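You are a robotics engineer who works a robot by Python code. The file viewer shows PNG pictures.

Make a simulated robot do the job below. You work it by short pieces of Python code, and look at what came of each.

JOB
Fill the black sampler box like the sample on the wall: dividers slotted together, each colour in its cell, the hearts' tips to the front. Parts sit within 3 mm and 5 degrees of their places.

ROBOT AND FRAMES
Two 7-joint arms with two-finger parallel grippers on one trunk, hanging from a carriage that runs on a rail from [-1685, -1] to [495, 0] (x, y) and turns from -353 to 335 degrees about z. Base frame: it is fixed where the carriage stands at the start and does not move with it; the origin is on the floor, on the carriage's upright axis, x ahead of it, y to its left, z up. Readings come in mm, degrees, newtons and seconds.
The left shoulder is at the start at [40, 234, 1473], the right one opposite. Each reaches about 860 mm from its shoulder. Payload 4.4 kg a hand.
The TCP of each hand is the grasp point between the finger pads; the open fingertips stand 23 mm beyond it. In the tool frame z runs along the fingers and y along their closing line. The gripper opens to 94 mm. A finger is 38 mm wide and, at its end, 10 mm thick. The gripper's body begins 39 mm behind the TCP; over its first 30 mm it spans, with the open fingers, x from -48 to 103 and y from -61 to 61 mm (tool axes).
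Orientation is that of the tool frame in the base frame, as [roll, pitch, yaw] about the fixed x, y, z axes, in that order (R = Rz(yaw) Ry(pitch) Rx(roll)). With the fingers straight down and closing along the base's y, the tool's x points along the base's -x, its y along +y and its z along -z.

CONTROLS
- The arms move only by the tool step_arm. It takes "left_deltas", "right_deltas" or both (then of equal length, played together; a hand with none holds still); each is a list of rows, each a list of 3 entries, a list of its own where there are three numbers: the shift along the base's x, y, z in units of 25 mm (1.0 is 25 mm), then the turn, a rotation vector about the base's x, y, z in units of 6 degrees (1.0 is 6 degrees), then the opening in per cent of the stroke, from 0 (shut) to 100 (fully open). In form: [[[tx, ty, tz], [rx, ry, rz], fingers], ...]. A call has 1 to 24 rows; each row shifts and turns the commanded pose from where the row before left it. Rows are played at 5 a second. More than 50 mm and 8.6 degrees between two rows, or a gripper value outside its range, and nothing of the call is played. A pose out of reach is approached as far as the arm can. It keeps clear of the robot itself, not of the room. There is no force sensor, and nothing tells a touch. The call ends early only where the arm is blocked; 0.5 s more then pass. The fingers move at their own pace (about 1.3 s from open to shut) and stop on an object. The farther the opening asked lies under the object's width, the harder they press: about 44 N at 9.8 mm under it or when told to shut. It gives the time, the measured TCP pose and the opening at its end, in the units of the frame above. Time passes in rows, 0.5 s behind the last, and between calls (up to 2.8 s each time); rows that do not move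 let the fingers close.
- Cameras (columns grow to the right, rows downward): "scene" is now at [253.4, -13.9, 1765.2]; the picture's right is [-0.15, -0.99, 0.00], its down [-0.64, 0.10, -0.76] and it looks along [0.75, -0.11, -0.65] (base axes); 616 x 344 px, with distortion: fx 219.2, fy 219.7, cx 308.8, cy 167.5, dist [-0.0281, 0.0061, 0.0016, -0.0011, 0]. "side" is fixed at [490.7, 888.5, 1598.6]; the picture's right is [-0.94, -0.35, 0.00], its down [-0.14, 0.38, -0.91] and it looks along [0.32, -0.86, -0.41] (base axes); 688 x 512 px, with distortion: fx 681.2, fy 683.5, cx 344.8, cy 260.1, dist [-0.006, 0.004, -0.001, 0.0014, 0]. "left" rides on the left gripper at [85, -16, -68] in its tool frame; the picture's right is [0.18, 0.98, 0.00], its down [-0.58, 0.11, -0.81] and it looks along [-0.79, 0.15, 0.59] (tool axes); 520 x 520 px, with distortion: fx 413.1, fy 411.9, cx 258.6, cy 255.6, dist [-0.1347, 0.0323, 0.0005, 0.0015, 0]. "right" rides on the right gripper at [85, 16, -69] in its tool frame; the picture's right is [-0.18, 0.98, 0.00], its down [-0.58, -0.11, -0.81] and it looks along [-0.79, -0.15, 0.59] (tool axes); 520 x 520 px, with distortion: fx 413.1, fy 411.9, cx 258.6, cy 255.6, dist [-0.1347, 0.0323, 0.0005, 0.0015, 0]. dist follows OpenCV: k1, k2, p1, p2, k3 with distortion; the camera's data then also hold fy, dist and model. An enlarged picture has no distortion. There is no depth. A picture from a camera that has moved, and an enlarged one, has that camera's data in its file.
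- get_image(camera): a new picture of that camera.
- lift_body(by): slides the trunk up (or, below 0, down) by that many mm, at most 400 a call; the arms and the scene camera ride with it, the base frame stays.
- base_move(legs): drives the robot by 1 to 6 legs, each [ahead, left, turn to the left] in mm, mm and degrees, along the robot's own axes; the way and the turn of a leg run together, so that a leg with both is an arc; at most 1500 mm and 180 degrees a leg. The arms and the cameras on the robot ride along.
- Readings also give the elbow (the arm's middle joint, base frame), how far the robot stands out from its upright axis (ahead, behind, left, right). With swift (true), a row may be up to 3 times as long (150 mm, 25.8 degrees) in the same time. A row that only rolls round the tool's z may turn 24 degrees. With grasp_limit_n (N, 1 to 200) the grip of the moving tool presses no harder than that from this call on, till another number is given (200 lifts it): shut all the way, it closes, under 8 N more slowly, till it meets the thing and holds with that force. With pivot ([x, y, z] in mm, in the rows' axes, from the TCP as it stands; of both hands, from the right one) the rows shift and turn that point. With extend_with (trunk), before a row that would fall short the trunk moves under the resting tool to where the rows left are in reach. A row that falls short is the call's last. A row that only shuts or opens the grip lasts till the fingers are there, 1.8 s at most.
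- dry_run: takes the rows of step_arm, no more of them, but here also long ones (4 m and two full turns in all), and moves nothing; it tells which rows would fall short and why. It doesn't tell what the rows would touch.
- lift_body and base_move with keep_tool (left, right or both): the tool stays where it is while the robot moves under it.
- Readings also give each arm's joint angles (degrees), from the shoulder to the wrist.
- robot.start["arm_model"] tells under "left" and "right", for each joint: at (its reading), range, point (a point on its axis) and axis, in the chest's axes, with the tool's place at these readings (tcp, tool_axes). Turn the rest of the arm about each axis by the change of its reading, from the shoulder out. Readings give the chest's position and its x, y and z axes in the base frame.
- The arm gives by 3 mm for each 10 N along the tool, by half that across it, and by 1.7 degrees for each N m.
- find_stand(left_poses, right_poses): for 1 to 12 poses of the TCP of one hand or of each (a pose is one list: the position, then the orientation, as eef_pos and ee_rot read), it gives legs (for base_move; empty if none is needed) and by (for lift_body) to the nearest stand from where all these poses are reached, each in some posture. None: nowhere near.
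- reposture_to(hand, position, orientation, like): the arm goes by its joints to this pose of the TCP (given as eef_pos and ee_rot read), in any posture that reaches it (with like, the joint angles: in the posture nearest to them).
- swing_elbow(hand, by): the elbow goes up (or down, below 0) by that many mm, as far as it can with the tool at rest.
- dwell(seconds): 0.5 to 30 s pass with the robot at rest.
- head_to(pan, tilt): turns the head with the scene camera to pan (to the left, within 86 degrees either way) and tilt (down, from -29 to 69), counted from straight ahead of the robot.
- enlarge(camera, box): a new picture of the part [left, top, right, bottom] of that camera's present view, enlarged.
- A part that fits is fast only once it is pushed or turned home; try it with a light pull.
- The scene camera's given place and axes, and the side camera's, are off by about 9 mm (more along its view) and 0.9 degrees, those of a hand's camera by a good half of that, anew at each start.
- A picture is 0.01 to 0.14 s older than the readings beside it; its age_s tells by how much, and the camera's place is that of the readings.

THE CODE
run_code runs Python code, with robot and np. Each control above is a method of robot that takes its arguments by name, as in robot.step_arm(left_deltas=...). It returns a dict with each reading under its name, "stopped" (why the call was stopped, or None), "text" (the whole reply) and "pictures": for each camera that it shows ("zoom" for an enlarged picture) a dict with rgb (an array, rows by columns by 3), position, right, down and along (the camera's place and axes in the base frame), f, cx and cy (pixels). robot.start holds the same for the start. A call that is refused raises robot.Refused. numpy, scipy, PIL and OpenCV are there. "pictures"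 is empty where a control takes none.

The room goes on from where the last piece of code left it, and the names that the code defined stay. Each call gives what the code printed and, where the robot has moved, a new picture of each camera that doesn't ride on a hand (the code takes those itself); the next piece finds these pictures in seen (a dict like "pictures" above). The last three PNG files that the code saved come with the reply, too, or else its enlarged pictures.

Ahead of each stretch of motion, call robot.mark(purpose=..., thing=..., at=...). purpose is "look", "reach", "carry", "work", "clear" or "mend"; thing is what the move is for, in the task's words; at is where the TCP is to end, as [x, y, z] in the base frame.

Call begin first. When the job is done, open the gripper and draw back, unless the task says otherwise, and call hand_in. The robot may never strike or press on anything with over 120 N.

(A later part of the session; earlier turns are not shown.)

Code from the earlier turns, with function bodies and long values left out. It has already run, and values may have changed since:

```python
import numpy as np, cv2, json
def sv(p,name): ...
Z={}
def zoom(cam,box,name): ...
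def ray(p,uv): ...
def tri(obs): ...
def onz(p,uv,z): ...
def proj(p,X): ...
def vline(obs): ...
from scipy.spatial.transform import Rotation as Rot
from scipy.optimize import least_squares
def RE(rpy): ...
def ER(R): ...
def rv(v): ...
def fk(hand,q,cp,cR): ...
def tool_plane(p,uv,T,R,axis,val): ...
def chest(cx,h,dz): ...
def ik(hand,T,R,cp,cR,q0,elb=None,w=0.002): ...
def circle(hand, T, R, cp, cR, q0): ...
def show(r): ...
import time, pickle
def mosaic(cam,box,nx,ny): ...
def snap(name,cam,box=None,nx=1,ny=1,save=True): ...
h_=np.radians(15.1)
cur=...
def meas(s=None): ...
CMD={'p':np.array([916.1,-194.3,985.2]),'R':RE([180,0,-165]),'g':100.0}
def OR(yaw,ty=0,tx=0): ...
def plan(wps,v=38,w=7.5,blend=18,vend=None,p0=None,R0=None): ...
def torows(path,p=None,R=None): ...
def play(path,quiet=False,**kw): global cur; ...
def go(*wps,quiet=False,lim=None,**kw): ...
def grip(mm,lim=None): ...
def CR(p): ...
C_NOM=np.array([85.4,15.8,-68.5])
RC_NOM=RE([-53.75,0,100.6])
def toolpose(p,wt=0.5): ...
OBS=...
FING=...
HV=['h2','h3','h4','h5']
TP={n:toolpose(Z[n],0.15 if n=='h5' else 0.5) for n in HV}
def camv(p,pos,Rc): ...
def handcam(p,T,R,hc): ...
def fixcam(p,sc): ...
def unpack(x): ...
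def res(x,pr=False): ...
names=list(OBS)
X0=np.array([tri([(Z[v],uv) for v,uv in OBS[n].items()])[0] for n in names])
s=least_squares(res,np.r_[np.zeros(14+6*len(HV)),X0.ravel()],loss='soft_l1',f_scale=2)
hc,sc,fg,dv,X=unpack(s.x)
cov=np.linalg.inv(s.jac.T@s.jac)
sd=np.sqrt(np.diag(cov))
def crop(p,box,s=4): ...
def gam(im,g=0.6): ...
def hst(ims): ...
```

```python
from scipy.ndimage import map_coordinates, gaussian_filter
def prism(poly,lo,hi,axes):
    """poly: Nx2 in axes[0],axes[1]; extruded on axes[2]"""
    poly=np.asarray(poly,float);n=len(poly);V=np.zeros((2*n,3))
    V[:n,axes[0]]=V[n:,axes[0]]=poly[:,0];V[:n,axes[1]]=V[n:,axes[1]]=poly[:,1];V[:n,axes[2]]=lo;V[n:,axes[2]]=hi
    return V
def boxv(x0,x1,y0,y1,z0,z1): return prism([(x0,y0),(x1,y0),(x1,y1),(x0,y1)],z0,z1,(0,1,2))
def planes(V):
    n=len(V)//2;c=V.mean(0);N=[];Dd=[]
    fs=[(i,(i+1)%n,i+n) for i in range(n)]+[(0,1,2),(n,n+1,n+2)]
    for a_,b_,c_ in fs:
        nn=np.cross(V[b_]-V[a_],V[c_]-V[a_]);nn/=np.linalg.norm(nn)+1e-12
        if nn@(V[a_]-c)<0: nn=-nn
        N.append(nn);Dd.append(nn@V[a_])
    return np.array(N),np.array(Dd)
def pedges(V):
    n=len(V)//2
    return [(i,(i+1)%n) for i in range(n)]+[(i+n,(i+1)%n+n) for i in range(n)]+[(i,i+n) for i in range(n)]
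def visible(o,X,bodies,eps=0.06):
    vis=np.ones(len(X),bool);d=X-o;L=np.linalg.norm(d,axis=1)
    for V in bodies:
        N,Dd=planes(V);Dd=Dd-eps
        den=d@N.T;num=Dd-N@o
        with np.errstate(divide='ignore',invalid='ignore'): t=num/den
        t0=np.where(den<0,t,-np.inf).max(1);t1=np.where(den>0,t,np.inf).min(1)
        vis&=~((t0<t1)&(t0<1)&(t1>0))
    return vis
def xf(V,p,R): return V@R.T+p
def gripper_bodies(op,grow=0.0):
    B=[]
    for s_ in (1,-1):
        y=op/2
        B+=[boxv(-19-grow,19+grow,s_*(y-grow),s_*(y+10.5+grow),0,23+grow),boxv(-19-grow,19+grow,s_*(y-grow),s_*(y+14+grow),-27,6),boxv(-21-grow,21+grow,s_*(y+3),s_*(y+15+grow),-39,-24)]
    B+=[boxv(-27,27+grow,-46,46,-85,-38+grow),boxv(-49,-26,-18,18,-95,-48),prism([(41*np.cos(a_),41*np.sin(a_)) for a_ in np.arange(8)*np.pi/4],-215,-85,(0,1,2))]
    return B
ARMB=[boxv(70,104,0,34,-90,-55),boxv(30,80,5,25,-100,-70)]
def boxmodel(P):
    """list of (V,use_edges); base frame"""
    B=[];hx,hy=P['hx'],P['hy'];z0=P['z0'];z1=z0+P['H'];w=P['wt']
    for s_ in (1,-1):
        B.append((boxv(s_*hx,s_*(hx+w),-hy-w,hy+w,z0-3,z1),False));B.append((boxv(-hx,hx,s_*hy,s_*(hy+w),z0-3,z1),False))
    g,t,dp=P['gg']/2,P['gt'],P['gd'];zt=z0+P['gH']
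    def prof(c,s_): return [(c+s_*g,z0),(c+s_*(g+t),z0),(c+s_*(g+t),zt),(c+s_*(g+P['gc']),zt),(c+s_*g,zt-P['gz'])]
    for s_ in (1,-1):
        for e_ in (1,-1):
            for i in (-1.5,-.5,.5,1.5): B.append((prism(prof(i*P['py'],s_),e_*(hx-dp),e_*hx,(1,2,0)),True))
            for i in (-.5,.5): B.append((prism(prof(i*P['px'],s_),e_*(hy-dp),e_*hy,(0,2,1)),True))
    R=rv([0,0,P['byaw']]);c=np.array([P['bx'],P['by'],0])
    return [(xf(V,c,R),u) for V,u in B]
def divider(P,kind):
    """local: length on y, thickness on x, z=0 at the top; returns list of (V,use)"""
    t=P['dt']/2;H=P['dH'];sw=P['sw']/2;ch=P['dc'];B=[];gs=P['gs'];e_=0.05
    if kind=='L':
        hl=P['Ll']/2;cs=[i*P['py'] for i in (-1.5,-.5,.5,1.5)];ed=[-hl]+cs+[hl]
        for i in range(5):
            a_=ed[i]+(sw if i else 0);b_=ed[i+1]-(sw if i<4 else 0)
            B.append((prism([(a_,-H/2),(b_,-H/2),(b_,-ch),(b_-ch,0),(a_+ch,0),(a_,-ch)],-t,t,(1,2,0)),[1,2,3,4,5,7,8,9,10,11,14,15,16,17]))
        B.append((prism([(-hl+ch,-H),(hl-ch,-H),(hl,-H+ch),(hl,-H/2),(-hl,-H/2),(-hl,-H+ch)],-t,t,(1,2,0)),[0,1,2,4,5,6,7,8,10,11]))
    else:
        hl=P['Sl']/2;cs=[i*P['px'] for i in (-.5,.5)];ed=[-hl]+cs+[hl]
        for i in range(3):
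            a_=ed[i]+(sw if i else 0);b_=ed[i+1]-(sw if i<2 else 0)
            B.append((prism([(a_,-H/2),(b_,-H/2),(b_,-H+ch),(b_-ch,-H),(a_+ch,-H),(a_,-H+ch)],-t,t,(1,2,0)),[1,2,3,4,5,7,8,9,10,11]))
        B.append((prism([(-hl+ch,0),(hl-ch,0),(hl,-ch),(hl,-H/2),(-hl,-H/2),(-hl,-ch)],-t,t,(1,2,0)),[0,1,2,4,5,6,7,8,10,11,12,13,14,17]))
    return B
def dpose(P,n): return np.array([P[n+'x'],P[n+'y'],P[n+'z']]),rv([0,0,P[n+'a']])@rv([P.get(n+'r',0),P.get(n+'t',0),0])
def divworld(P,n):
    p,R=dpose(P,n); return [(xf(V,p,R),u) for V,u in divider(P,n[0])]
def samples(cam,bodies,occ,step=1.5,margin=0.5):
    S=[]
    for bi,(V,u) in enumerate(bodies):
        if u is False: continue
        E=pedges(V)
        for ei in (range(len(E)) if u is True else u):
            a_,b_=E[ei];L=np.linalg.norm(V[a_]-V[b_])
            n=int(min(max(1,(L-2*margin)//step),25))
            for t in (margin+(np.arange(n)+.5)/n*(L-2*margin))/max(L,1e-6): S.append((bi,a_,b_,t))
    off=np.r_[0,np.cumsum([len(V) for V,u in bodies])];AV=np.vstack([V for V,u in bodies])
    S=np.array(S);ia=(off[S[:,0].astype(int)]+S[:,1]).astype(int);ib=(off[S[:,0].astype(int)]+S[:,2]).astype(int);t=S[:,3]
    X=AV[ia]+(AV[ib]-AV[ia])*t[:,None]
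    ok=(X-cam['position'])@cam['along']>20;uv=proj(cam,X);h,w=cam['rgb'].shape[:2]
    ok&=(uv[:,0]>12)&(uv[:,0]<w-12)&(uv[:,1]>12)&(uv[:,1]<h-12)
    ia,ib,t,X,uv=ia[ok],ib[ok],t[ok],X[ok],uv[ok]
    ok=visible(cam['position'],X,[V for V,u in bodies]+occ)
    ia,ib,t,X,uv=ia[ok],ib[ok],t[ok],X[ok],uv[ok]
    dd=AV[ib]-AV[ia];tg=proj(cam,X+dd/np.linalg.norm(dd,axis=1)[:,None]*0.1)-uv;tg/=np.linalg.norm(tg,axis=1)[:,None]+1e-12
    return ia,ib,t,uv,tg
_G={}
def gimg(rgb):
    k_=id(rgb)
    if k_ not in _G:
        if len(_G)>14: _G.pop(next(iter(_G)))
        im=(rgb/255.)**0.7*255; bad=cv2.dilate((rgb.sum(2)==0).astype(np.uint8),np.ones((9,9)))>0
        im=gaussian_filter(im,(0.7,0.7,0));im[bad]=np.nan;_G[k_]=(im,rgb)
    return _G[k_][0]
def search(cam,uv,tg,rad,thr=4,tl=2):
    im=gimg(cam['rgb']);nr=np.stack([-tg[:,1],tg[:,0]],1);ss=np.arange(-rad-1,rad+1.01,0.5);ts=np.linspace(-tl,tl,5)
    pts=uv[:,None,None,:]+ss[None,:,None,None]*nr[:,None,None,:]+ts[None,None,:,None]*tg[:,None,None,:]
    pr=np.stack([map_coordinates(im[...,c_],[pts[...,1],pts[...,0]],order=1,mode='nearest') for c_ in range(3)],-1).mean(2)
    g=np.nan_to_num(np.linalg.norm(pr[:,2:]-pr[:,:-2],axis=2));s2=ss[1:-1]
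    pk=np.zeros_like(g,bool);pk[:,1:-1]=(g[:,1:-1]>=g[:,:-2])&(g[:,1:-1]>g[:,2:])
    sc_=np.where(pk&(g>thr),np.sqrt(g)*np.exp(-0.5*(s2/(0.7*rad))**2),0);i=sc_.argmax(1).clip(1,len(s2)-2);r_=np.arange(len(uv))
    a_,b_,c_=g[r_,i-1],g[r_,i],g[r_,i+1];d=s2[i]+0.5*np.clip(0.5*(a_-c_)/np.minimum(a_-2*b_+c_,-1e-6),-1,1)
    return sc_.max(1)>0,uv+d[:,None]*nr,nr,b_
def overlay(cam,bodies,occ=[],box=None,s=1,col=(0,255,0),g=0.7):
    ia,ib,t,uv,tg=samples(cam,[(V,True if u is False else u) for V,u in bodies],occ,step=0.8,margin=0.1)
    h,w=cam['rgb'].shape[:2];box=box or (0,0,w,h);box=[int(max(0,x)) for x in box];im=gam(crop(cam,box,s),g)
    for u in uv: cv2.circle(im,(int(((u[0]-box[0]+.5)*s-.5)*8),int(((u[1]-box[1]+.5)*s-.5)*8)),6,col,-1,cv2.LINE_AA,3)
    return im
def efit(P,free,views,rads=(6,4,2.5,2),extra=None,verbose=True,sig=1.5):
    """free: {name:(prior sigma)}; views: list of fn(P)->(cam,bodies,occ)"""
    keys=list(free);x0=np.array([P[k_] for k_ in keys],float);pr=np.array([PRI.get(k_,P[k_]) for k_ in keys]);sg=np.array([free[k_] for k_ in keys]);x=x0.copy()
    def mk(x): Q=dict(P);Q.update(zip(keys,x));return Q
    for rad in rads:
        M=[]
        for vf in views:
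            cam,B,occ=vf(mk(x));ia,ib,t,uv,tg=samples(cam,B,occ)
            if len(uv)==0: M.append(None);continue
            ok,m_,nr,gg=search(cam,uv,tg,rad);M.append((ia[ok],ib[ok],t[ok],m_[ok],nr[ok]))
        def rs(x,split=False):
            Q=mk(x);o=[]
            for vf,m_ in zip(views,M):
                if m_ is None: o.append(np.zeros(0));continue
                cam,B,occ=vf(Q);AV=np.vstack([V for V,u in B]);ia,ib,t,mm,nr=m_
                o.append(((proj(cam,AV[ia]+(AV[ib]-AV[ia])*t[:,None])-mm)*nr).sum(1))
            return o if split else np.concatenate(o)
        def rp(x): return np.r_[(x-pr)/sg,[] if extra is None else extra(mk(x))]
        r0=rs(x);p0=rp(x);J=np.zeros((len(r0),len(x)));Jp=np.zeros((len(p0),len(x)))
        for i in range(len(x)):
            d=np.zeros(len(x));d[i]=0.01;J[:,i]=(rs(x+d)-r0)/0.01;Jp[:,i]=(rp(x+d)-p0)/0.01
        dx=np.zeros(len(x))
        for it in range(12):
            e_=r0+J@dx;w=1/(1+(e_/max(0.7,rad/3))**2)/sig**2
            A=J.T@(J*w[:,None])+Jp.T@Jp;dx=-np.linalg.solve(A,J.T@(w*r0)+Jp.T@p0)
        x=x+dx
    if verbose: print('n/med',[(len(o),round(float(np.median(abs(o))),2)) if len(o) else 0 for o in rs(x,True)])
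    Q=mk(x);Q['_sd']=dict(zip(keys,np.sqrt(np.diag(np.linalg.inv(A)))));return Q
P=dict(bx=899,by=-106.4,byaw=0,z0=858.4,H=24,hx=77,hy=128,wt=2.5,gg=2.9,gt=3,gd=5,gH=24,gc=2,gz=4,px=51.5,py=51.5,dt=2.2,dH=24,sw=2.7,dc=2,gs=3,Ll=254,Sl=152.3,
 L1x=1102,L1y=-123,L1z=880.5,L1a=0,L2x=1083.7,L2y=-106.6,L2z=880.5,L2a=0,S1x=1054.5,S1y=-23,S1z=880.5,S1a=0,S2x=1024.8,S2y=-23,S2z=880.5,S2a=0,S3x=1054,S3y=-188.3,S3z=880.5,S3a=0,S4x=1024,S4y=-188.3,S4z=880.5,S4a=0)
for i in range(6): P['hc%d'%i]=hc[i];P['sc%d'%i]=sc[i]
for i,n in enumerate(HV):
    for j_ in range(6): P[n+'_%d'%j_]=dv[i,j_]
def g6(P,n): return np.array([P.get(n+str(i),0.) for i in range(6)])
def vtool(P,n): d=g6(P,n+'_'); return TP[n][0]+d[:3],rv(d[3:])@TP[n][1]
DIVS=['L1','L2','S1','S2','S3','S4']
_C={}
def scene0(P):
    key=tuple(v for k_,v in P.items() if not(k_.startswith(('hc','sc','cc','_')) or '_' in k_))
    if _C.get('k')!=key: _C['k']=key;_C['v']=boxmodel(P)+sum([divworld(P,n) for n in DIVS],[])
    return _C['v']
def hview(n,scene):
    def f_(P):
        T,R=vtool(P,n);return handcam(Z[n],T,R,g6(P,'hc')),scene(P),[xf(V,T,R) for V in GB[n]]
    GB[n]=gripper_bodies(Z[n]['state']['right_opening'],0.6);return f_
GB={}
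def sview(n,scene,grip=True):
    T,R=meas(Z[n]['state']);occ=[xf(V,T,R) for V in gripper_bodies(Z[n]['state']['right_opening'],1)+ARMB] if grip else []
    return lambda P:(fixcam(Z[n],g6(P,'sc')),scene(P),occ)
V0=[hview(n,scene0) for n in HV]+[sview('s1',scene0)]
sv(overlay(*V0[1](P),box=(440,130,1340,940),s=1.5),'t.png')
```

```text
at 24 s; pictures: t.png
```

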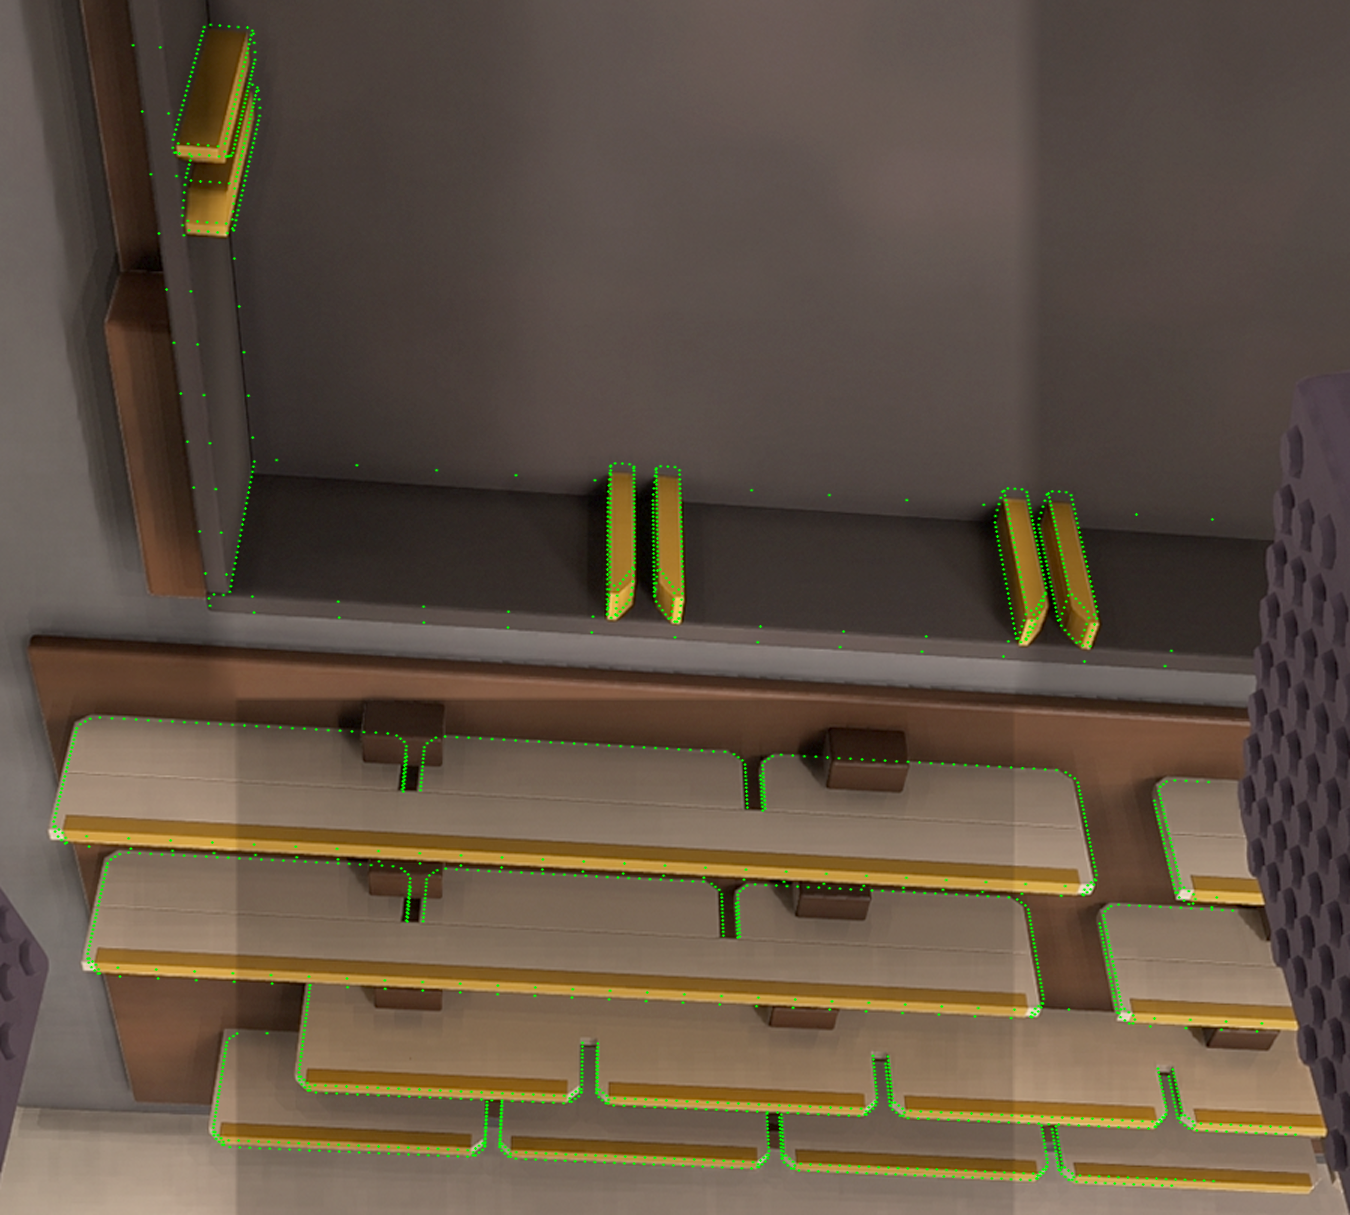

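```python
_div0=divider
def divider(P,kind):
    B=_div0(P,kind);t=P['dt']/2+0.03;sw=P['sw']/2;ch=P['dc'];gs=P['gs']
    if kind=='L':
        hl=P['Ll']/2;ed=[-hl]+[i*P['py'] for i in (-1.5,-.5,.5,1.5)]+[hl]
        for i in range(5):
            a_=ed[i]+(sw if i else 0)+ch;b_=ed[i+1]-(sw if i<4 else 0)-ch
            B.append((prism([(a_,-gs),(b_,-gs),(b_,-0.1),(a_,-0.1)],-t,t,(1,2,0)),[0,1,3,4,5,7]))
    else:
        hl=P['Sl']/2-ch;B.append((prism([(-hl,-gs),(hl,-gs),(hl,-0.1),(-hl,-0.1)],-t,t,(1,2,0)),[0,1,3,4,5,7]))
    return B
_C.clear()
P['fg0'],P['fg1']=fg
def fing_res(P):
    c0=handcam(Z['h2'],np.zeros(3),np.eye(3),g6(P,'hc'));o=[]
    for uv,s_,op,sx in FING: o+=list((proj(c0,np.array([sx*(18.5+P['fg1']),s_*(op/2+P['fg0']),22.5]))[0]-uv)/2.5)
    return np.array(o)
PRI={k_:0 for k_ in P if k_.startswith(('hc','sc')) or '_' in k_};PRI.update(fg0=1,fg1=0)
free={k_:3 for k_ in 'bx by z0 hx hy px py Ll Sl dH gH gd'.split()};free.update({k_:0.7 for k_ in 'byaw gg gt gc gz dt sw dc gs fg0'.split()});free['fg1']=0.5
for n in DIVS: free.update({n+'x':3,n+'y':3,n+'z':3,n+'a':1})
for i in range(6):
    free['hc%d'%i]=5 if i<3 else .6;free['sc%d'%i]=8 if i<3 else .7
    for n in HV: free[n+'_%d'%i]=0.5 if i<3 else 0.06
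P['bx']=899.8
t0=time.time();P=efit(P,free,V0,rads=(9,6,4,2.5,2),extra=fing_res,sig=3);print(time.time()-t0)
def pp(P,keys=None): print(', '.join(f"{k_} {P[k_]:.2f}({P['_sd'][k_]:.2f})" for k_ in (keys or P['_sd'])))
pp(P)
sv(overlay(*V0[0](P),box=(540,180,1700,1000),s=1.2),'t.png')
sv(overlay(*V0[4](P),box=(120,400,900,860),s=1.8),'t2.png')
```

```text
n/med [(1276, 0.17), (1512, 0.16), (925, 0.13), (733, 0.23), (2446, 0.12)]
7.759009122848511
bx 899.48(0.36), by -104.91(0.32), z0 857.89(0.54), hx 77.03(0.17), hy 129.05(0.27), px 52.05(0.14), py 52.04(0.11), Ll 256.88(0.58), Sl 152.78(0.33), dH 23.84(0.09), gH 23.92(0.22), gd 3.97(0.06), byaw -0.20(0.11), gg 2.92(0.07), gt 3.09(0.05), gc 1.96(0.11), gz 3.09(0.23), dt 2.29(0.04), sw 2.95(0.08), dc 2.01(0.07), gs 3.01(0.05), fg0 1.29(0.15), fg1 -0.28(0.16), L1x 1103.07(0.52), L1y -122.05(0.48), L1z 878.81(0.53), L1a -0.59(0.12), L2x 1084.59(0.49), L2y -105.62(0.47), L2z 878.81(0.52), L2a -0.23(0.12), S1x 1054.89(0.50), S1y -22.44(0.52), S1z 878.81(0.52), S1a -0.20(0.15), S2x 1024.96(0.46), S2y -22.29(0.49), S2z 878.81(0.50), S2a -0.22(0.13), S3x 1054.26(0.47), S3y -188.50(0.40), S3z 878.81(0.50), S3a -0.24(0.13), S4x 1024.27(0.43), S4y -188.40(0.37), S4z 878.84(0.49), S4a -0.23(0.12), hc0 3.52(0.38), sc0 -1.50(2.61), h2_0 0.33(0.39), h3_0 -0.04(0.28), h4_0 -0.15(0.26), h5_0 -0.22(0.37), hc1 4.57(0.24), sc1 -3.37(1.94), h2_1 0.08(0.36), h3_1 -0.32(0.29), h4_1 0.27(0.27), h5_1 -0.14(0.36), hc2 -6.57(0.43), sc2 2.28(2.78), h2_2 0.01(0.32), h3_2 0.21(0.28), h4_2 -0.52(0.27), h5_2 0.59(0.29), hc3 -0.40(0.06), sc3 -0.19(0.08), h2_3 -0.02(0.05), h3_3 -0.01(0.05), h4_3 0.01(0.04), h5_3 -0.00(0.05), hc4 -0.02(0.09), sc4 -0.09(0.11), h2_4 0.00(0.05), h3_4 -0.01(0.05), h4_4 0.01(0.05), h5_4 0.01(0.05), hc5 0.08(0.07), sc5 -0.70(0.09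), h2_5 -0.01(0.04), h3_5 -0.02(0.04), h4_5 -0.01(0.04), h5_5 0.05(0.04)
at 24 s; pictures: t.png, t2.png
```

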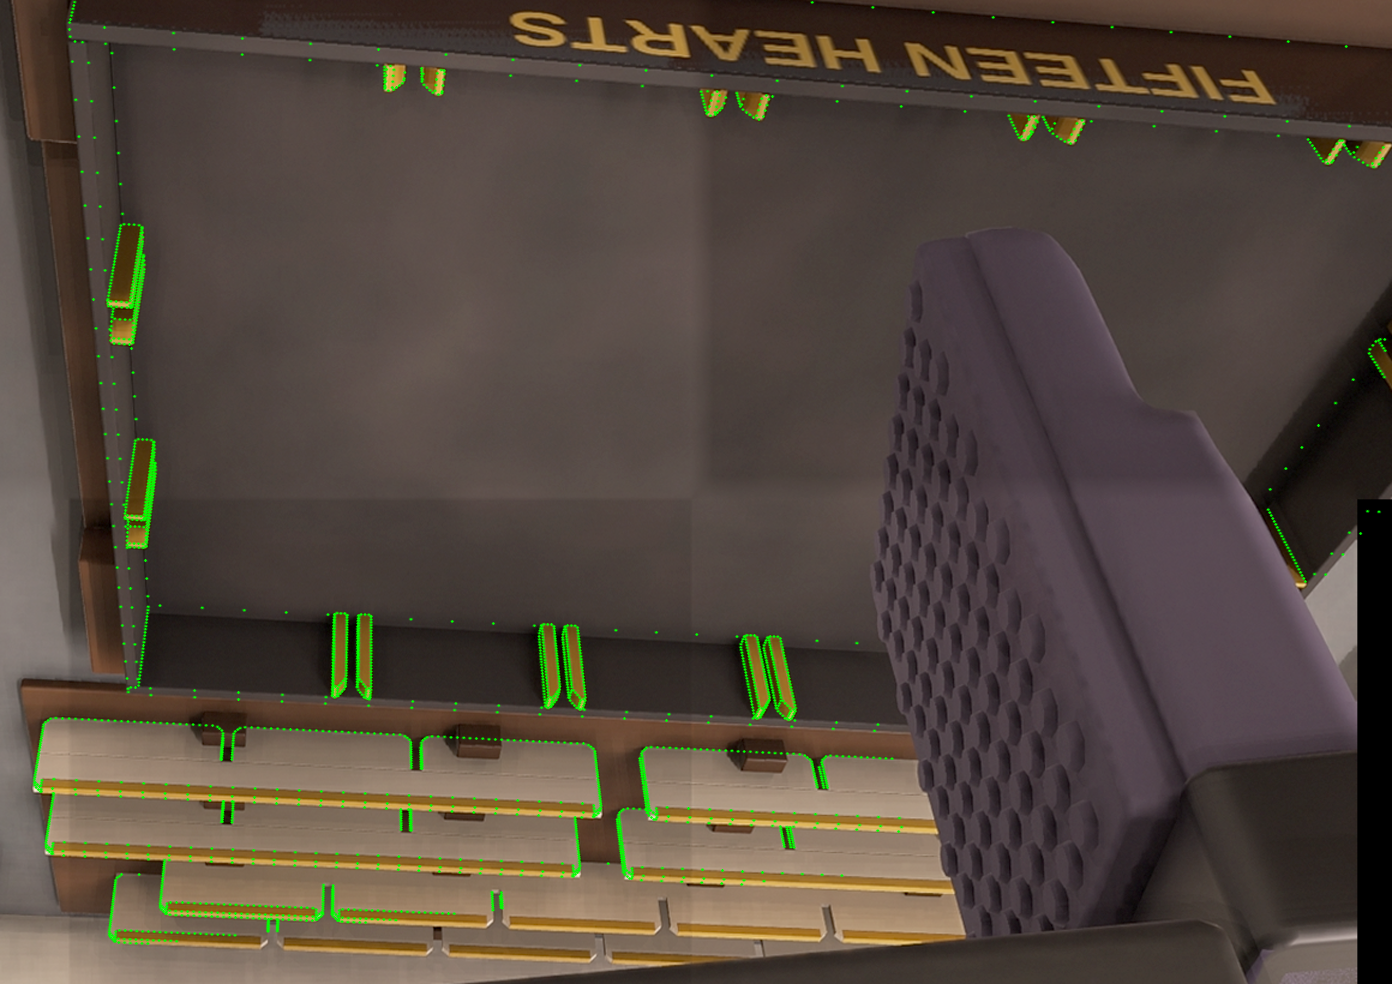

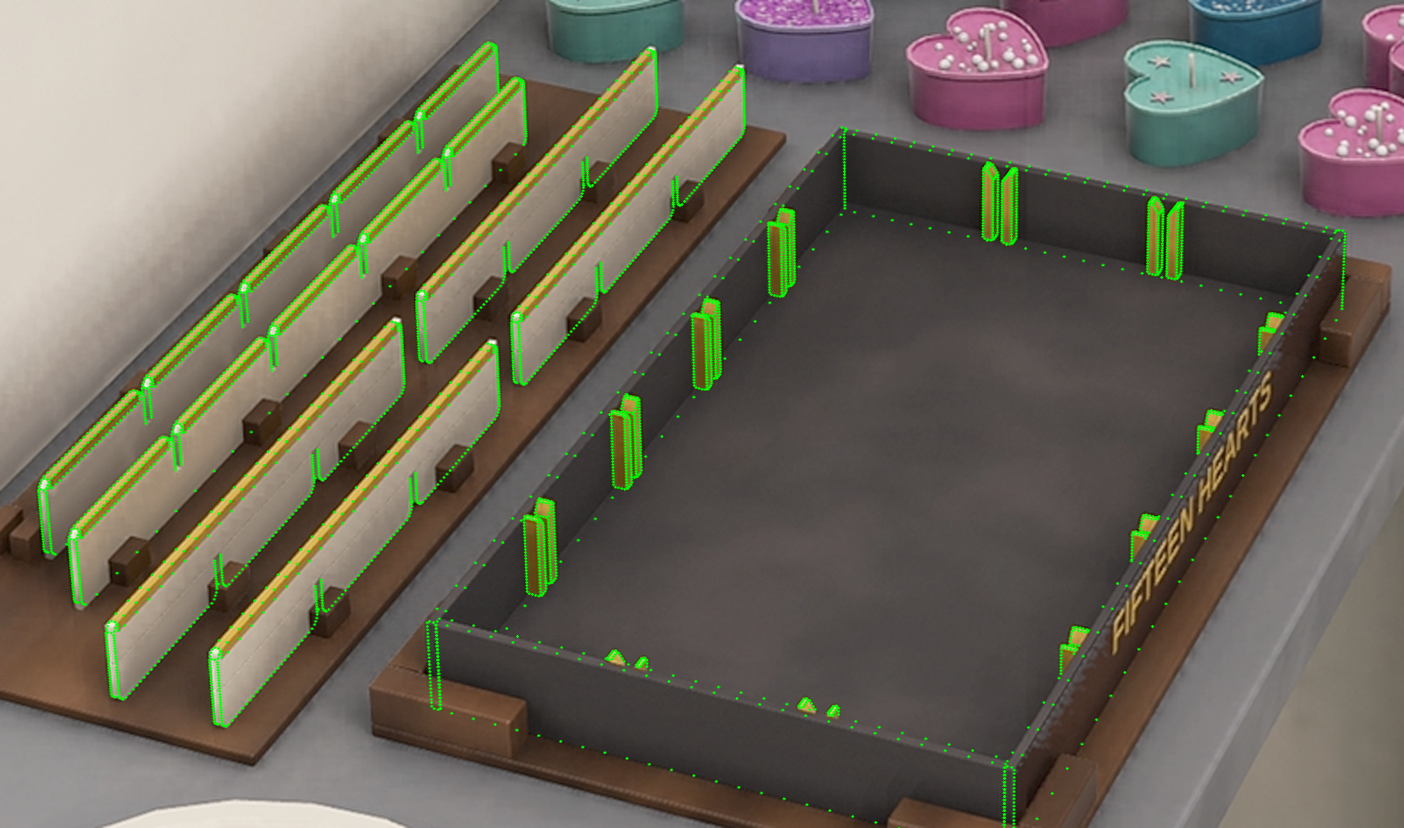

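```python
def hcam(n,Q=None):
    Q=Q or P
    if n not in TP: TP[n]=toolpose(Z[n],0.3)
    T,R=vtool(Q,n);return handcam(Z[n],T,R,g6(Q,'hc'))
def scam(n): return fixcam(Z[n],g6(P,'sc'))
c2_,c3_,c4_,c5_,cs=hcam('h2'),hcam('h3'),hcam('h4'),hcam('h5'),scam('s1')
print('table edge',onz(c5_,(524,797),850.8),onz(c5_,(262,409),850.8),onz(c3_,(480,869),850.8),onz(c2_,(560,942),850.8),onz(cs,(535,265),850.8),onz(cs,(50,750),850.8))
print('table front',onz(c2_,(1500,12),850.8),onz(cs,(760,895),850.8),onz(cs,(1000,470),850.8))
print('rack back',onz(c5_,(533,775),854.8),onz(c3_,(530,864),854.8),onz(cs,(45,765),854.8))
print('rack corner',tri([(c3_,(460,562)),(c2_,(556,750)),(cs,(556,474))]))
print('block',tri([(c3_,(1043,657)),(c5_,(1046,247))]),tri([(c3_,(993,655)),(c5_,(1041,146))]))
for uv in [(535,313),(571,311),(1000,251),(1046,247),(925,262),(275,351),(303,346)]: print(uv,onz(c5_,uv,863))
ce=fixcam(Z['e'],g6(P,'sc'))
# sample board: ray against known x planes
for uv in [(152,126),(146,128),(301,478),(340,437),(218,405)]:
    o,d=ray(ce,uv); print(uv,[o+d*(y-o[1])/d[1] for y in (-13,-32)])
sv(gam(hst([crop(Z['h5'],(150,200,560,840),1.3),crop(Z['s1'],(30,560,260,790),3.5)])),'t.png')
```

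```text
table edge [1135.9  -26.4  850.8] [1137.3 -124.4  850.8] [1135.5 -286.9  850.8] [1135.3 -284.   850.8] [1134.1 -515.7  850.8] [1132.8   45.8  850.8]
table front [787.8 -71.  850.8] [786.2  21.7 850.8] [ 782.1 -371.7  850.8]
rack back [1127.8  -38.4  854.8] [1125.8 -270.1  854.8] [1125.    60.9  854.8]
rack corner (array([1011.3, -270.1,  853.8]), [0.4, 0.5, 0.2])
block (array([1017.1, -141.3,  867.4]), [0.7, 0.7]) (array([1016.9, -152.6,  867.7]), [0.8, 0.8])
(535, 313) [1082.3 -140.2  863. ]
(571, 311) [1077.5 -139.8  863. ]
(1000, 251) [1022.4 -140.   863. ]
(1046, 247) [1017.  -139.7  863. ]
(925, 262) [1031.5 -139.9  863. ]
(275, 351) [1120.4 -139.9  863. ]
(303, 346) [1116.  -140.1  863. ]
(152, 126) [array([1131. ,  -13. , 1381.9]), array([1144.4,  -32. , 1377.3])]
(146, 128) [array([1135.2,  -13. , 1380.4]), array([1148.8,  -32. , 1375.7])]
(301, 478) [array([1047.9,  -13. , 1174.4]), array([1059.6,  -32. , 1165.4])]
(340, 437) [array([1019. ,  -13. , 1205.4]), array([1030.1,  -32. , 1197.1])]
(218, 405) [array([1102.9,  -13. , 1214.2]), array([1115.7,  -32. , 1206. ])]
at 24 s; pictures: t.png
```

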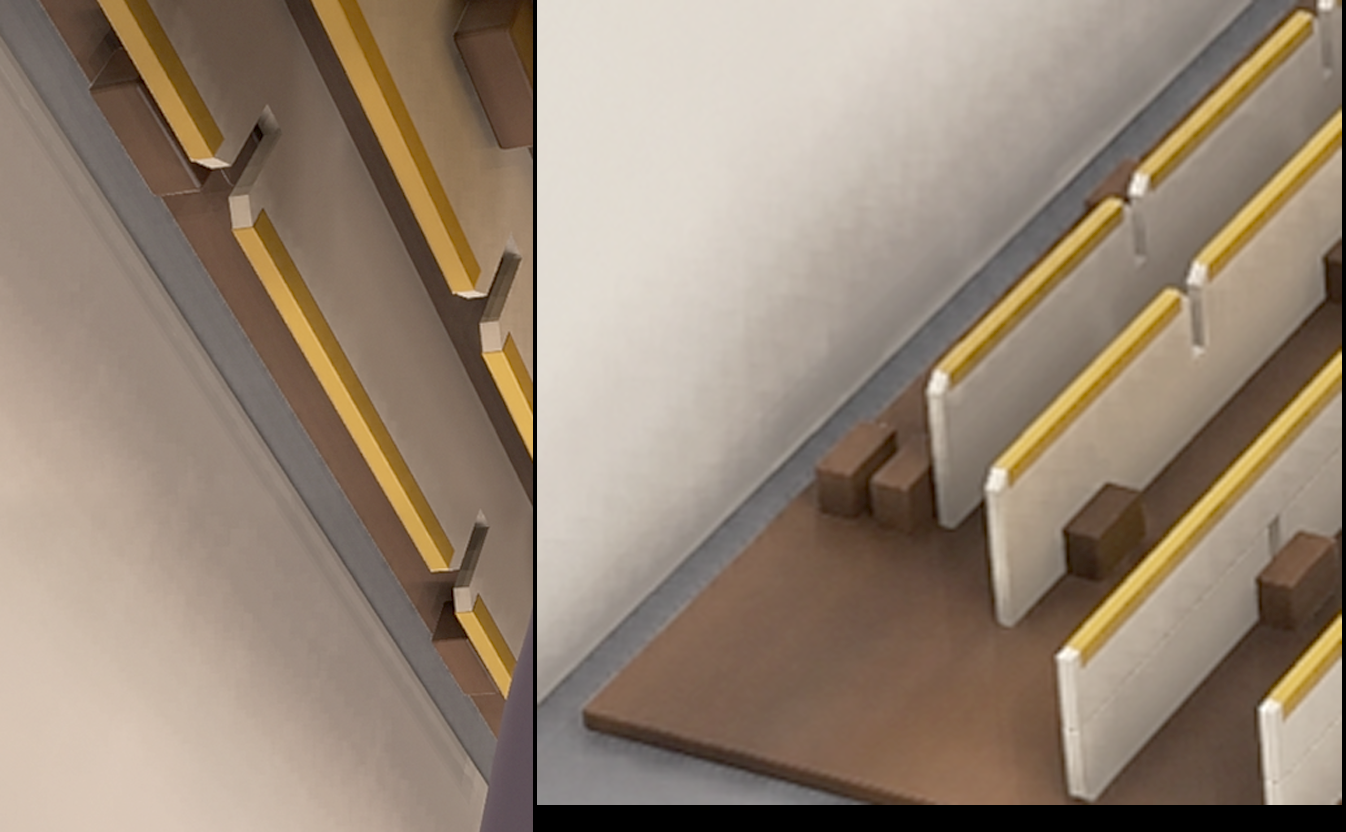

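```python
for n in ['h4','h5']:
    T,R=toolpose(Z[n],0); print(n,T,ER(R),vtool(P,n)[0])
print(cur['stands out'],cur['chest position'])
cp=np.array(cur['chest position']);cRm=np.array(cur['chest axes'])
hd=np.array([np.cos(h_),np.sin(h_),0]);T,R=meas();print('wrist ahead',(T-162*R[:,2]-np.array([416.2,0,0]))@hd)
c0=handcam(Z['h5'],np.zeros(3),np.eye(3),g6(P,'hc'))
for uv in [(839,470),(958,490),(974,596),(987,600),(1026,872),(617,525),(597,638),(562,665),(718,490)]:
    o,d=ray(c0,uv);print(uv,o+d*(18-o[0])/d[0])
def tcp_for(gp,R,depth): return np.array(gp,float)-R[:,2]*(23-depth)
RL2=OR(89.8,-5)
gL2=tcp_for([1083.4,-105.6,871.5],RL2,7.5);print(gL2)
pth=plan([(gL2+[0,0,40],RL2,8),(gL2+[0,0,22],RL2,8,15)])
print(robot.dry_run(right_deltas=torows(pth+[(gL2,RL2,8.5)]))['text'])
```

```text
h4 [ 944.  -165.9  951. ] [ 179.9   -0.2 -128.1] [ 944.3 -165.3  949.8]
h5 [1040.6 -129.4  932.1] [-175.3   -0.3  -90.1] [1040.4 -129.3  932.8]
[619.0, 94.0, 463.0, 512.0] [417.1, 1.0, 1347.3]
wrist ahead 556.9901432314578
(839, 470) [18.   5.8 20.9]
(958, 490) [18.  16.8 15.3]
(974, 596) [18.  17.4  1.4]
(987, 600) [18.  18.4  0.7]
(1026, 872) [ 18.   19.3 -26.9]
(617, 525) [ 18.  -15.8  17.9]
(597, 638) [ 18.  -15.8   2.7]
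(562, 665) [ 18.  -18.7  -0. ]
(718, 490) [18.  -6.  20.8]
[1082.  -105.6  886.9]
every row is in reach
at 24 s; pictures: scene, side
```

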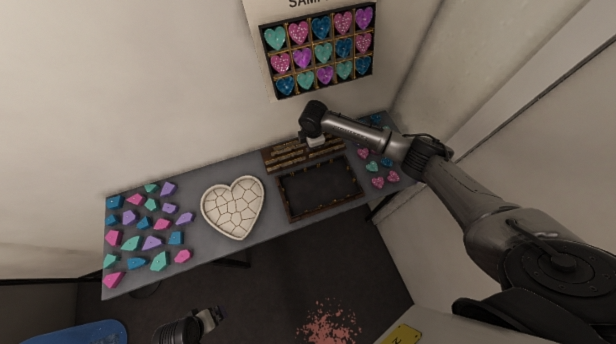

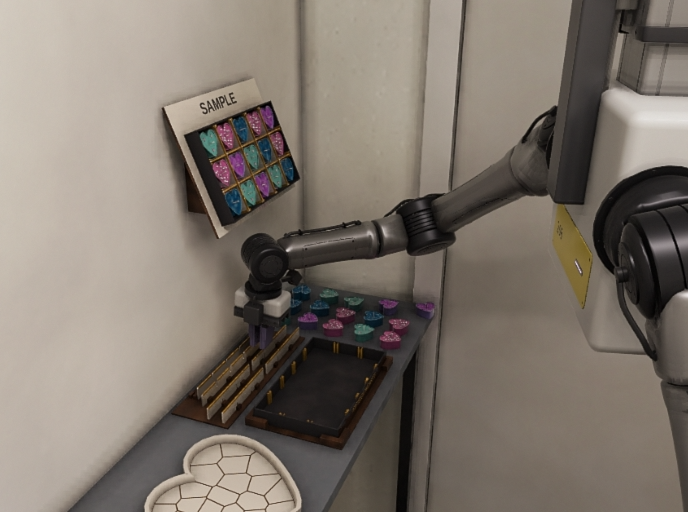

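```python
robot.mark(purpose='reach',thing='long divider',at=[float(x) for x in gL2])
go((gL2+[0,0,38],RL2),(gL2+[0,0,21],RL2,None,15))
def look(n,scene,side=None,box=None,nx=2,ny=2,fit=True,wt=0.3):
    snap(n,'right',box or [100,0,440,330],nx,ny,save=False);TP[n]=toolpose(Z[n],wt)
    if side: snap(n+'s','side',side,save=False)
    if fit:
        global P
        fr={n+'_%d'%i:0.8 if i<3 else 0.12 for i in range(6)}
        for k_ in fr: P[k_]=0.;PRI[k_]=0
        P=efit(P,fr,[hview(n,scene)],rads=(14,9,5,3,2),sig=3)
        T,R=vtool(P,n);print('tool by vision',T,np.round(ER(R),2).tolist(),'vs cmd',T-CMD['p'],np.round(np.degrees(Rot.from_matrix(R@CMD['R'].T).as_rotvec()),2).tolist(),'vs reading',g6(P,n+'_')[:3])
        return T,R
T,R=look('h6',scene0,side=[165,280,315,400])
sv(overlay(*hview('h6',scene0)(P),s=0.8),'t.png'); sv(Z['h6s'],'t2.png')
```

```text
t25.7 n4 cmd [1082.  -105.6  907.9] err [-0.2 -0.1  1.1] [-0.32, 0.2, 0.2] open 9.9 elb [801.6, -289.9, 1120.2] chest z 1347.3
h6 (1061, 1098, 3) 1229.2
h6s (510, 688, 3) 2895.0
n/med [(456, 0.42)]
tool by vision [1082.1 -105.8  908. ] [-175.17, -0.26, -90.17] vs cmd [ 0.  -0.2  0.1] [-0.27, 0.17, 0.03] vs reading [-0.4  0.8 -1.7]
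at 26 s; pictures: scene, side, t.png, t2.png
```

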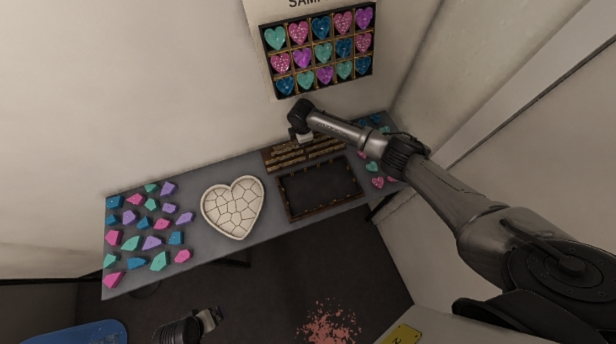

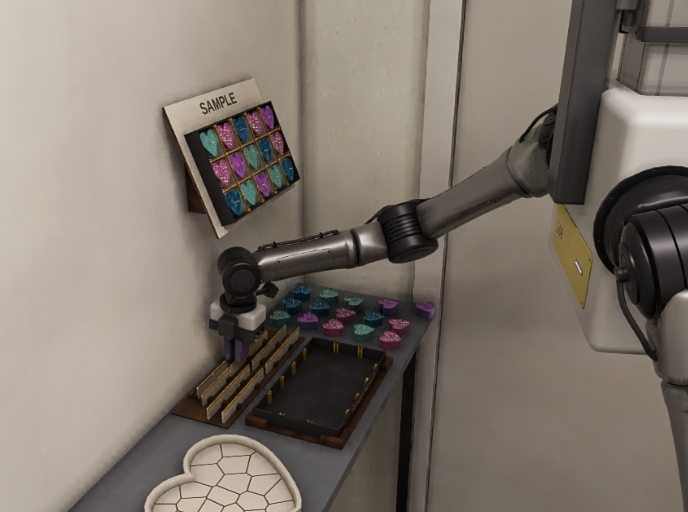

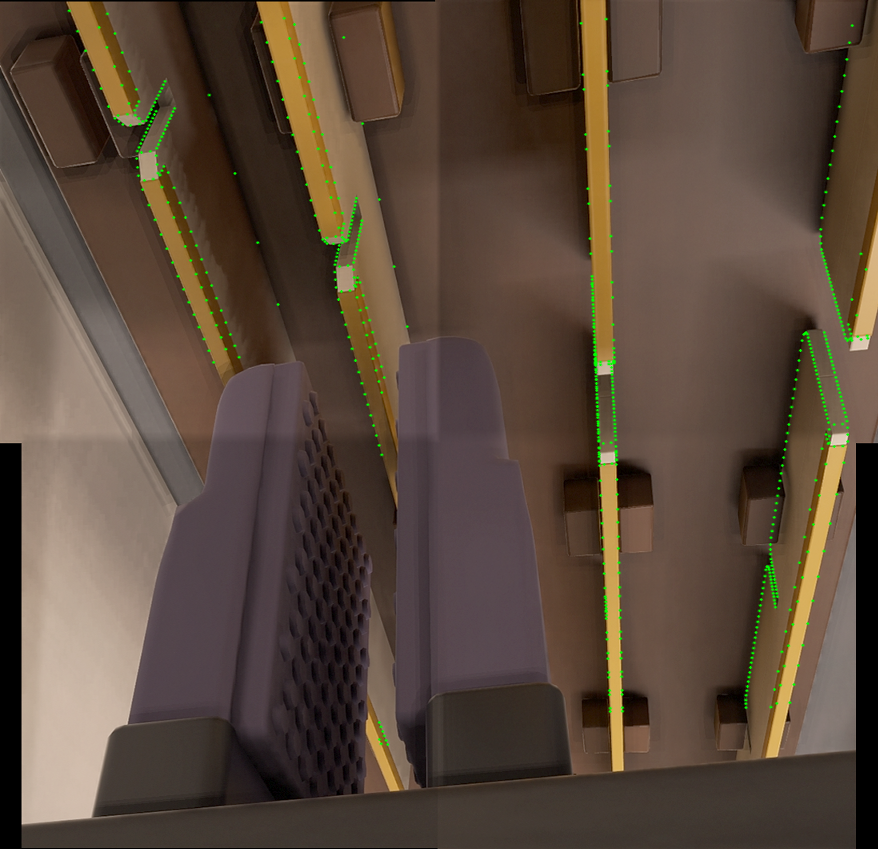

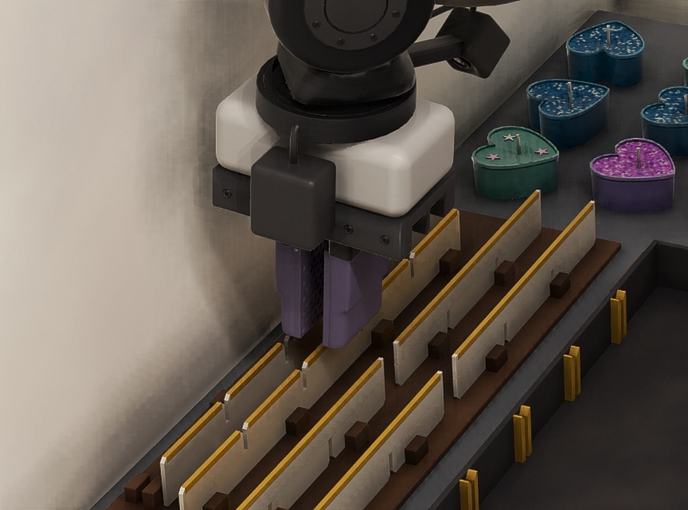

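```python
go((gL2,RL2),v=14)
grip(0,lim=25)
snap('h7','right',[100,0,440,330],2,2,save=False);snap('h7s','side',[165,280,315,400],save=False)
sv(hst([cv2.resize(gam(Z['h7']['rgb'],.7),None,fx=.6,fy=.6,interpolation=cv2.INTER_AREA),Z['h7s']['rgb']]),'t.png')
```

```text
t26.6 n3 cmd [1082.  -105.6  886.9] err [0.4 0.9 0.4] [-0.22, 0.2, 0.2] open 9.9 elb [799.5, -282.6, 1112.8] chest z 1347.3
t27.4 n1 cmd [1082.  -105.6  886.9] err [0.4 1.9 1.4] [0.18, -0.0, 0.2] open 1.1 elb [801.7, -280.3, 1112.1] chest z 1347.3
h7 (1061, 1098, 3) 1229.2
h7s (510, 688, 3) 2895.0
at 27 s; pictures: scene, side, t.png
```

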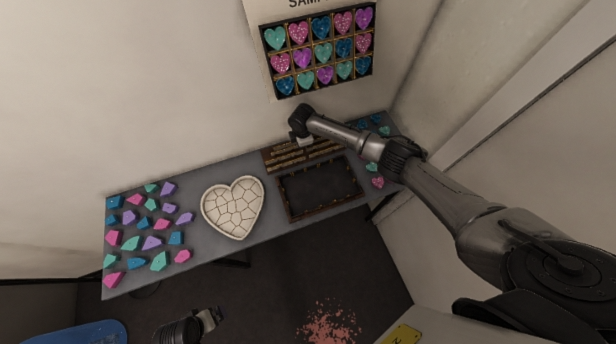

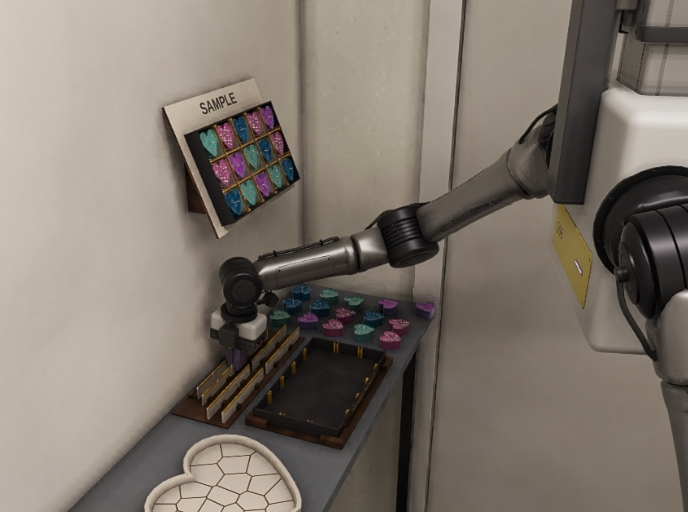

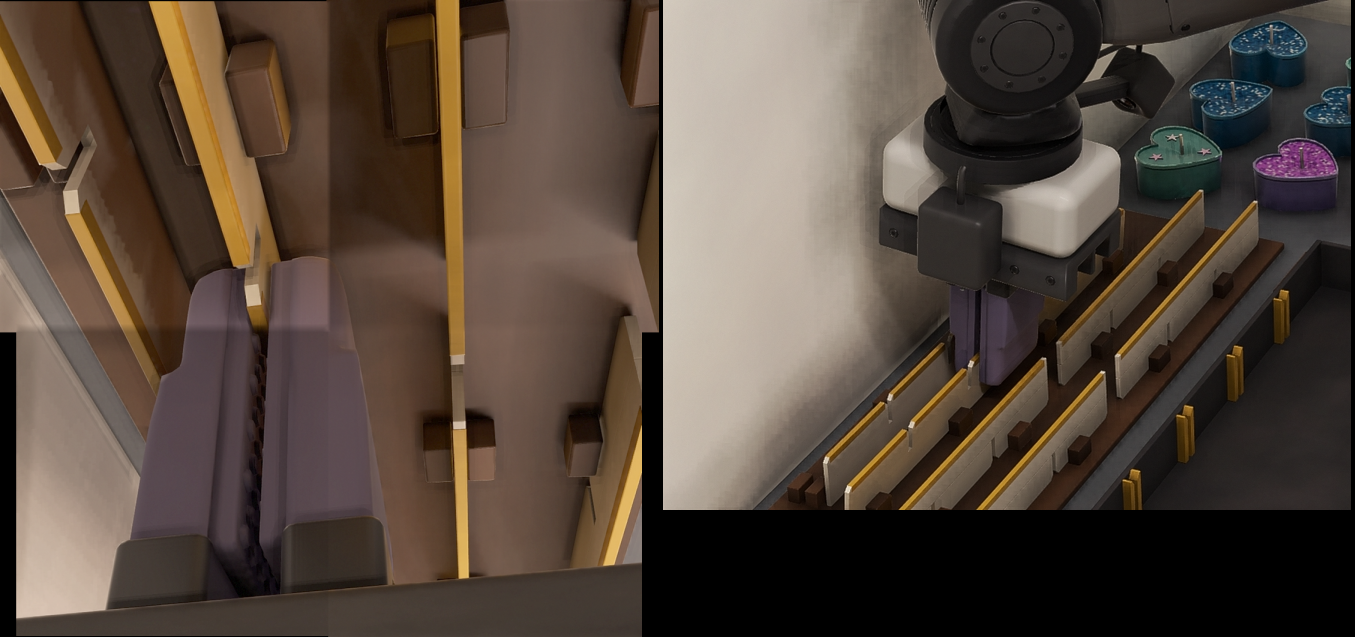

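```python
RIN=OR(90).T
def held(P,T,R,kind):
    Rw=R@rv([P['in3'],P['in4'],P['in5']])@RIN; p=T+R@np.array([P['in0'],P['in1'],P['in2']])
    return p,Rw
def boxpt(P,u,v,z): return np.array([P['bx'],P['by'],0])+rv([0,0,P['byaw']])@np.array([u,v,z])
def slot(P,kind,i):
    """pose of the seated divider (top centre)"""
    if kind=='L': return boxpt(P,(i-.5)*P['px'],0,P['z0']+P['dH']),rv([0,0,P['byaw']])
    return boxpt(P,0,(1.5-i)*P['py'],P['z0']+P['dH']),rv([0,0,P['byaw']-90])
def tool_for(P,p,Rw):
    R=Rw@RIN.T@rv([P['in3'],P['in4'],P['in5']]).T
    return p-R@np.array([P['in0'],P['in1'],P['in2']]),R
def static(P):
    key=(tuple(DIVS),)+tuple(v for k_,v in P.items() if not(k_.startswith(('hc','sc','cc','_','in')) or '_' in k_))
    if _C.get('k')!=key: _C['k']=key;_C['v']=boxmodel(P)+sum([divworld(P,n) for n in DIVS],[])
    return _C['v']
def heldscene(n,kind):
    def f_(P):
        p,Rw=held(P,*vtool(P,n),kind);return static(P)+[(xf(V,p,Rw),u) for V,u in divider(P,kind)]
    return f_
def sview2(n,scene):
    gb=gripper_bodies(Z[n]['state']['right_opening'],1.5)+ARMB
    def f_(P):
        T,R=vtool(P,n);return fixcam(Z[n+'s'],g6(P,'sc')),scene(P),[xf(V,T,R) for V in gb]
    return f_
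def look_held(n,kind,i,side,first=True,box=None,nx=2,ny=2):
    global P
    snap(n,'right',box or [100,0,440,330],nx,ny,save=False);TP[n]=toolpose(Z[n],0.4)
    snap(n+'s','side',side,2,2,save=False)
    return fit_held(n,kind,i)
def fit_held(n,kind,i):
    global P
    TP[n]=(0.6*CMD['p']+0.4*toolpose(Z[n],0.4)[0],toolpose(Z[n],0.4)[1])
    fr={n+'_%d'%j_:0.7 if j_<3 else 0.1 for j_ in range(6)}
    for k_ in fr: P[k_]=0.;PRI[k_]=0
    fr.update(in0=1.5,in1=0.4,in2=1.5,in3=0.5,in4=0.7,in5=0.3)
    sc_=heldscene(n,kind);VV=[hview(n,sc_),sview2(n,sc_)]
    P=efit(P,fr,VV,rads=(12,8,5,3,2),sig=3)
    pp(P,['in%d'%j_ for j_ in range(6)])
    T,R=vtool(P,n);print('tool',T,'vs cmd',T-CMD['p'],np.round(np.degrees(Rot.from_matrix(R@CMD['R'].T).as_rotvec()),2).tolist(),'sd',[round(P['_sd'][n+'_%d'%j_],2) for j_ in range(6)])
    p,Rw=held(P,T,R,kind);ps,Rs=slot(P,kind,i);hl=P[kind+'l']/2
    for e_ in (1,-1): print(' end',e_,'off (across, along, up)',np.round(Rs.T@(p+Rw@[0,e_*hl,-P['dH']]-ps-Rs@[0,e_*hl,-P['dH']]),2).tolist())
    print(' rot err',np.round(np.degrees(Rot.from_matrix(Rs.T@Rw).as_rotvec()),2).tolist())
    a_=overlay(*VV[0](P),s=0.7);b_=overlay(*VV[1](P),s=1)
    sv(hst([a_,b_]),'t.png')
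    # command that seats it
    Tt,Rt=tool_for(P,ps,Rs);return CMD['p']+(Tt-T),Rt@R.T@CMD['R']
P.update(in0=0.,in1=0.,in2=8.5,in3=0.,in4=0.,in5=0.)
DIVS.remove('L2')
Tt,Rt=tool_for(P,*slot(P,'L',0));print(Tt,ER(Rt))
robot.mark(purpose='carry',thing='long divider',at=[float(x) for x in Tt])
go((gL2-RL2[:,2]*14,RL2,None,14),(gL2-RL2[:,2]*46,RL2,None,25),(Tt+[12,0,42],Rt),(Tt+[0,0,29],Rt,None,18))
Tc,Rc_=look_held('h8','L',0,[240,300,400,440])
print(Tc,ER(Rc_))
```

```text
[ 873.5 -104.8  890.2] [-180.     0.   -90.2]
t29.9 n10 cmd [ 873.5 -104.8  919.2] err [-1.7 -0.2 -1.1] [-0.1, -0.2, 0.0] open 1.3 elb [714.8, -391.5, 1079.1] chest z 1347.3
h8 (1061, 1098, 3) 1229.2
h8s (1021, 1274, 3) 4973.5
Traceback (most recent call last):
  File "code23", line 118, in efit
    cam,B,occ=vf(mk(x));ia,ib,t,uv,tg=samples(cam,B,occ)
              ~~^^^^^^^
  File "code23", line 154, in f_
    T,R=vtool(P,n);return handcam(Z[n],T,R,g6(P,'hc')),scene(P),[xf(V,T,R) for V in GB[n]]
                                                       ~~~~~^^^
  File "code29", line 20, in f_
    p,Rw=held(P,*vtool(P,n),kind);return static(P)+[(xf(V,p,Rw),u) for V,u in divider(P,kind)]
                                         ~~~~~~^^^
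  File "code29", line 16, in static
    if _C.get('k')!=key: _C['k']=key;_C['v']=boxmodel(P)+sum([divworld(P,n) for n in DIVS],[])
       ^^^^^^^^^^^^^^^^
ValueError: The truth value of an array with more than one element is ambiguous. Use a.any() or a.all()
at 30 s; pictures: scene, side, 125_zoom.png, 126_zoom.png, 127_zoom.png
```

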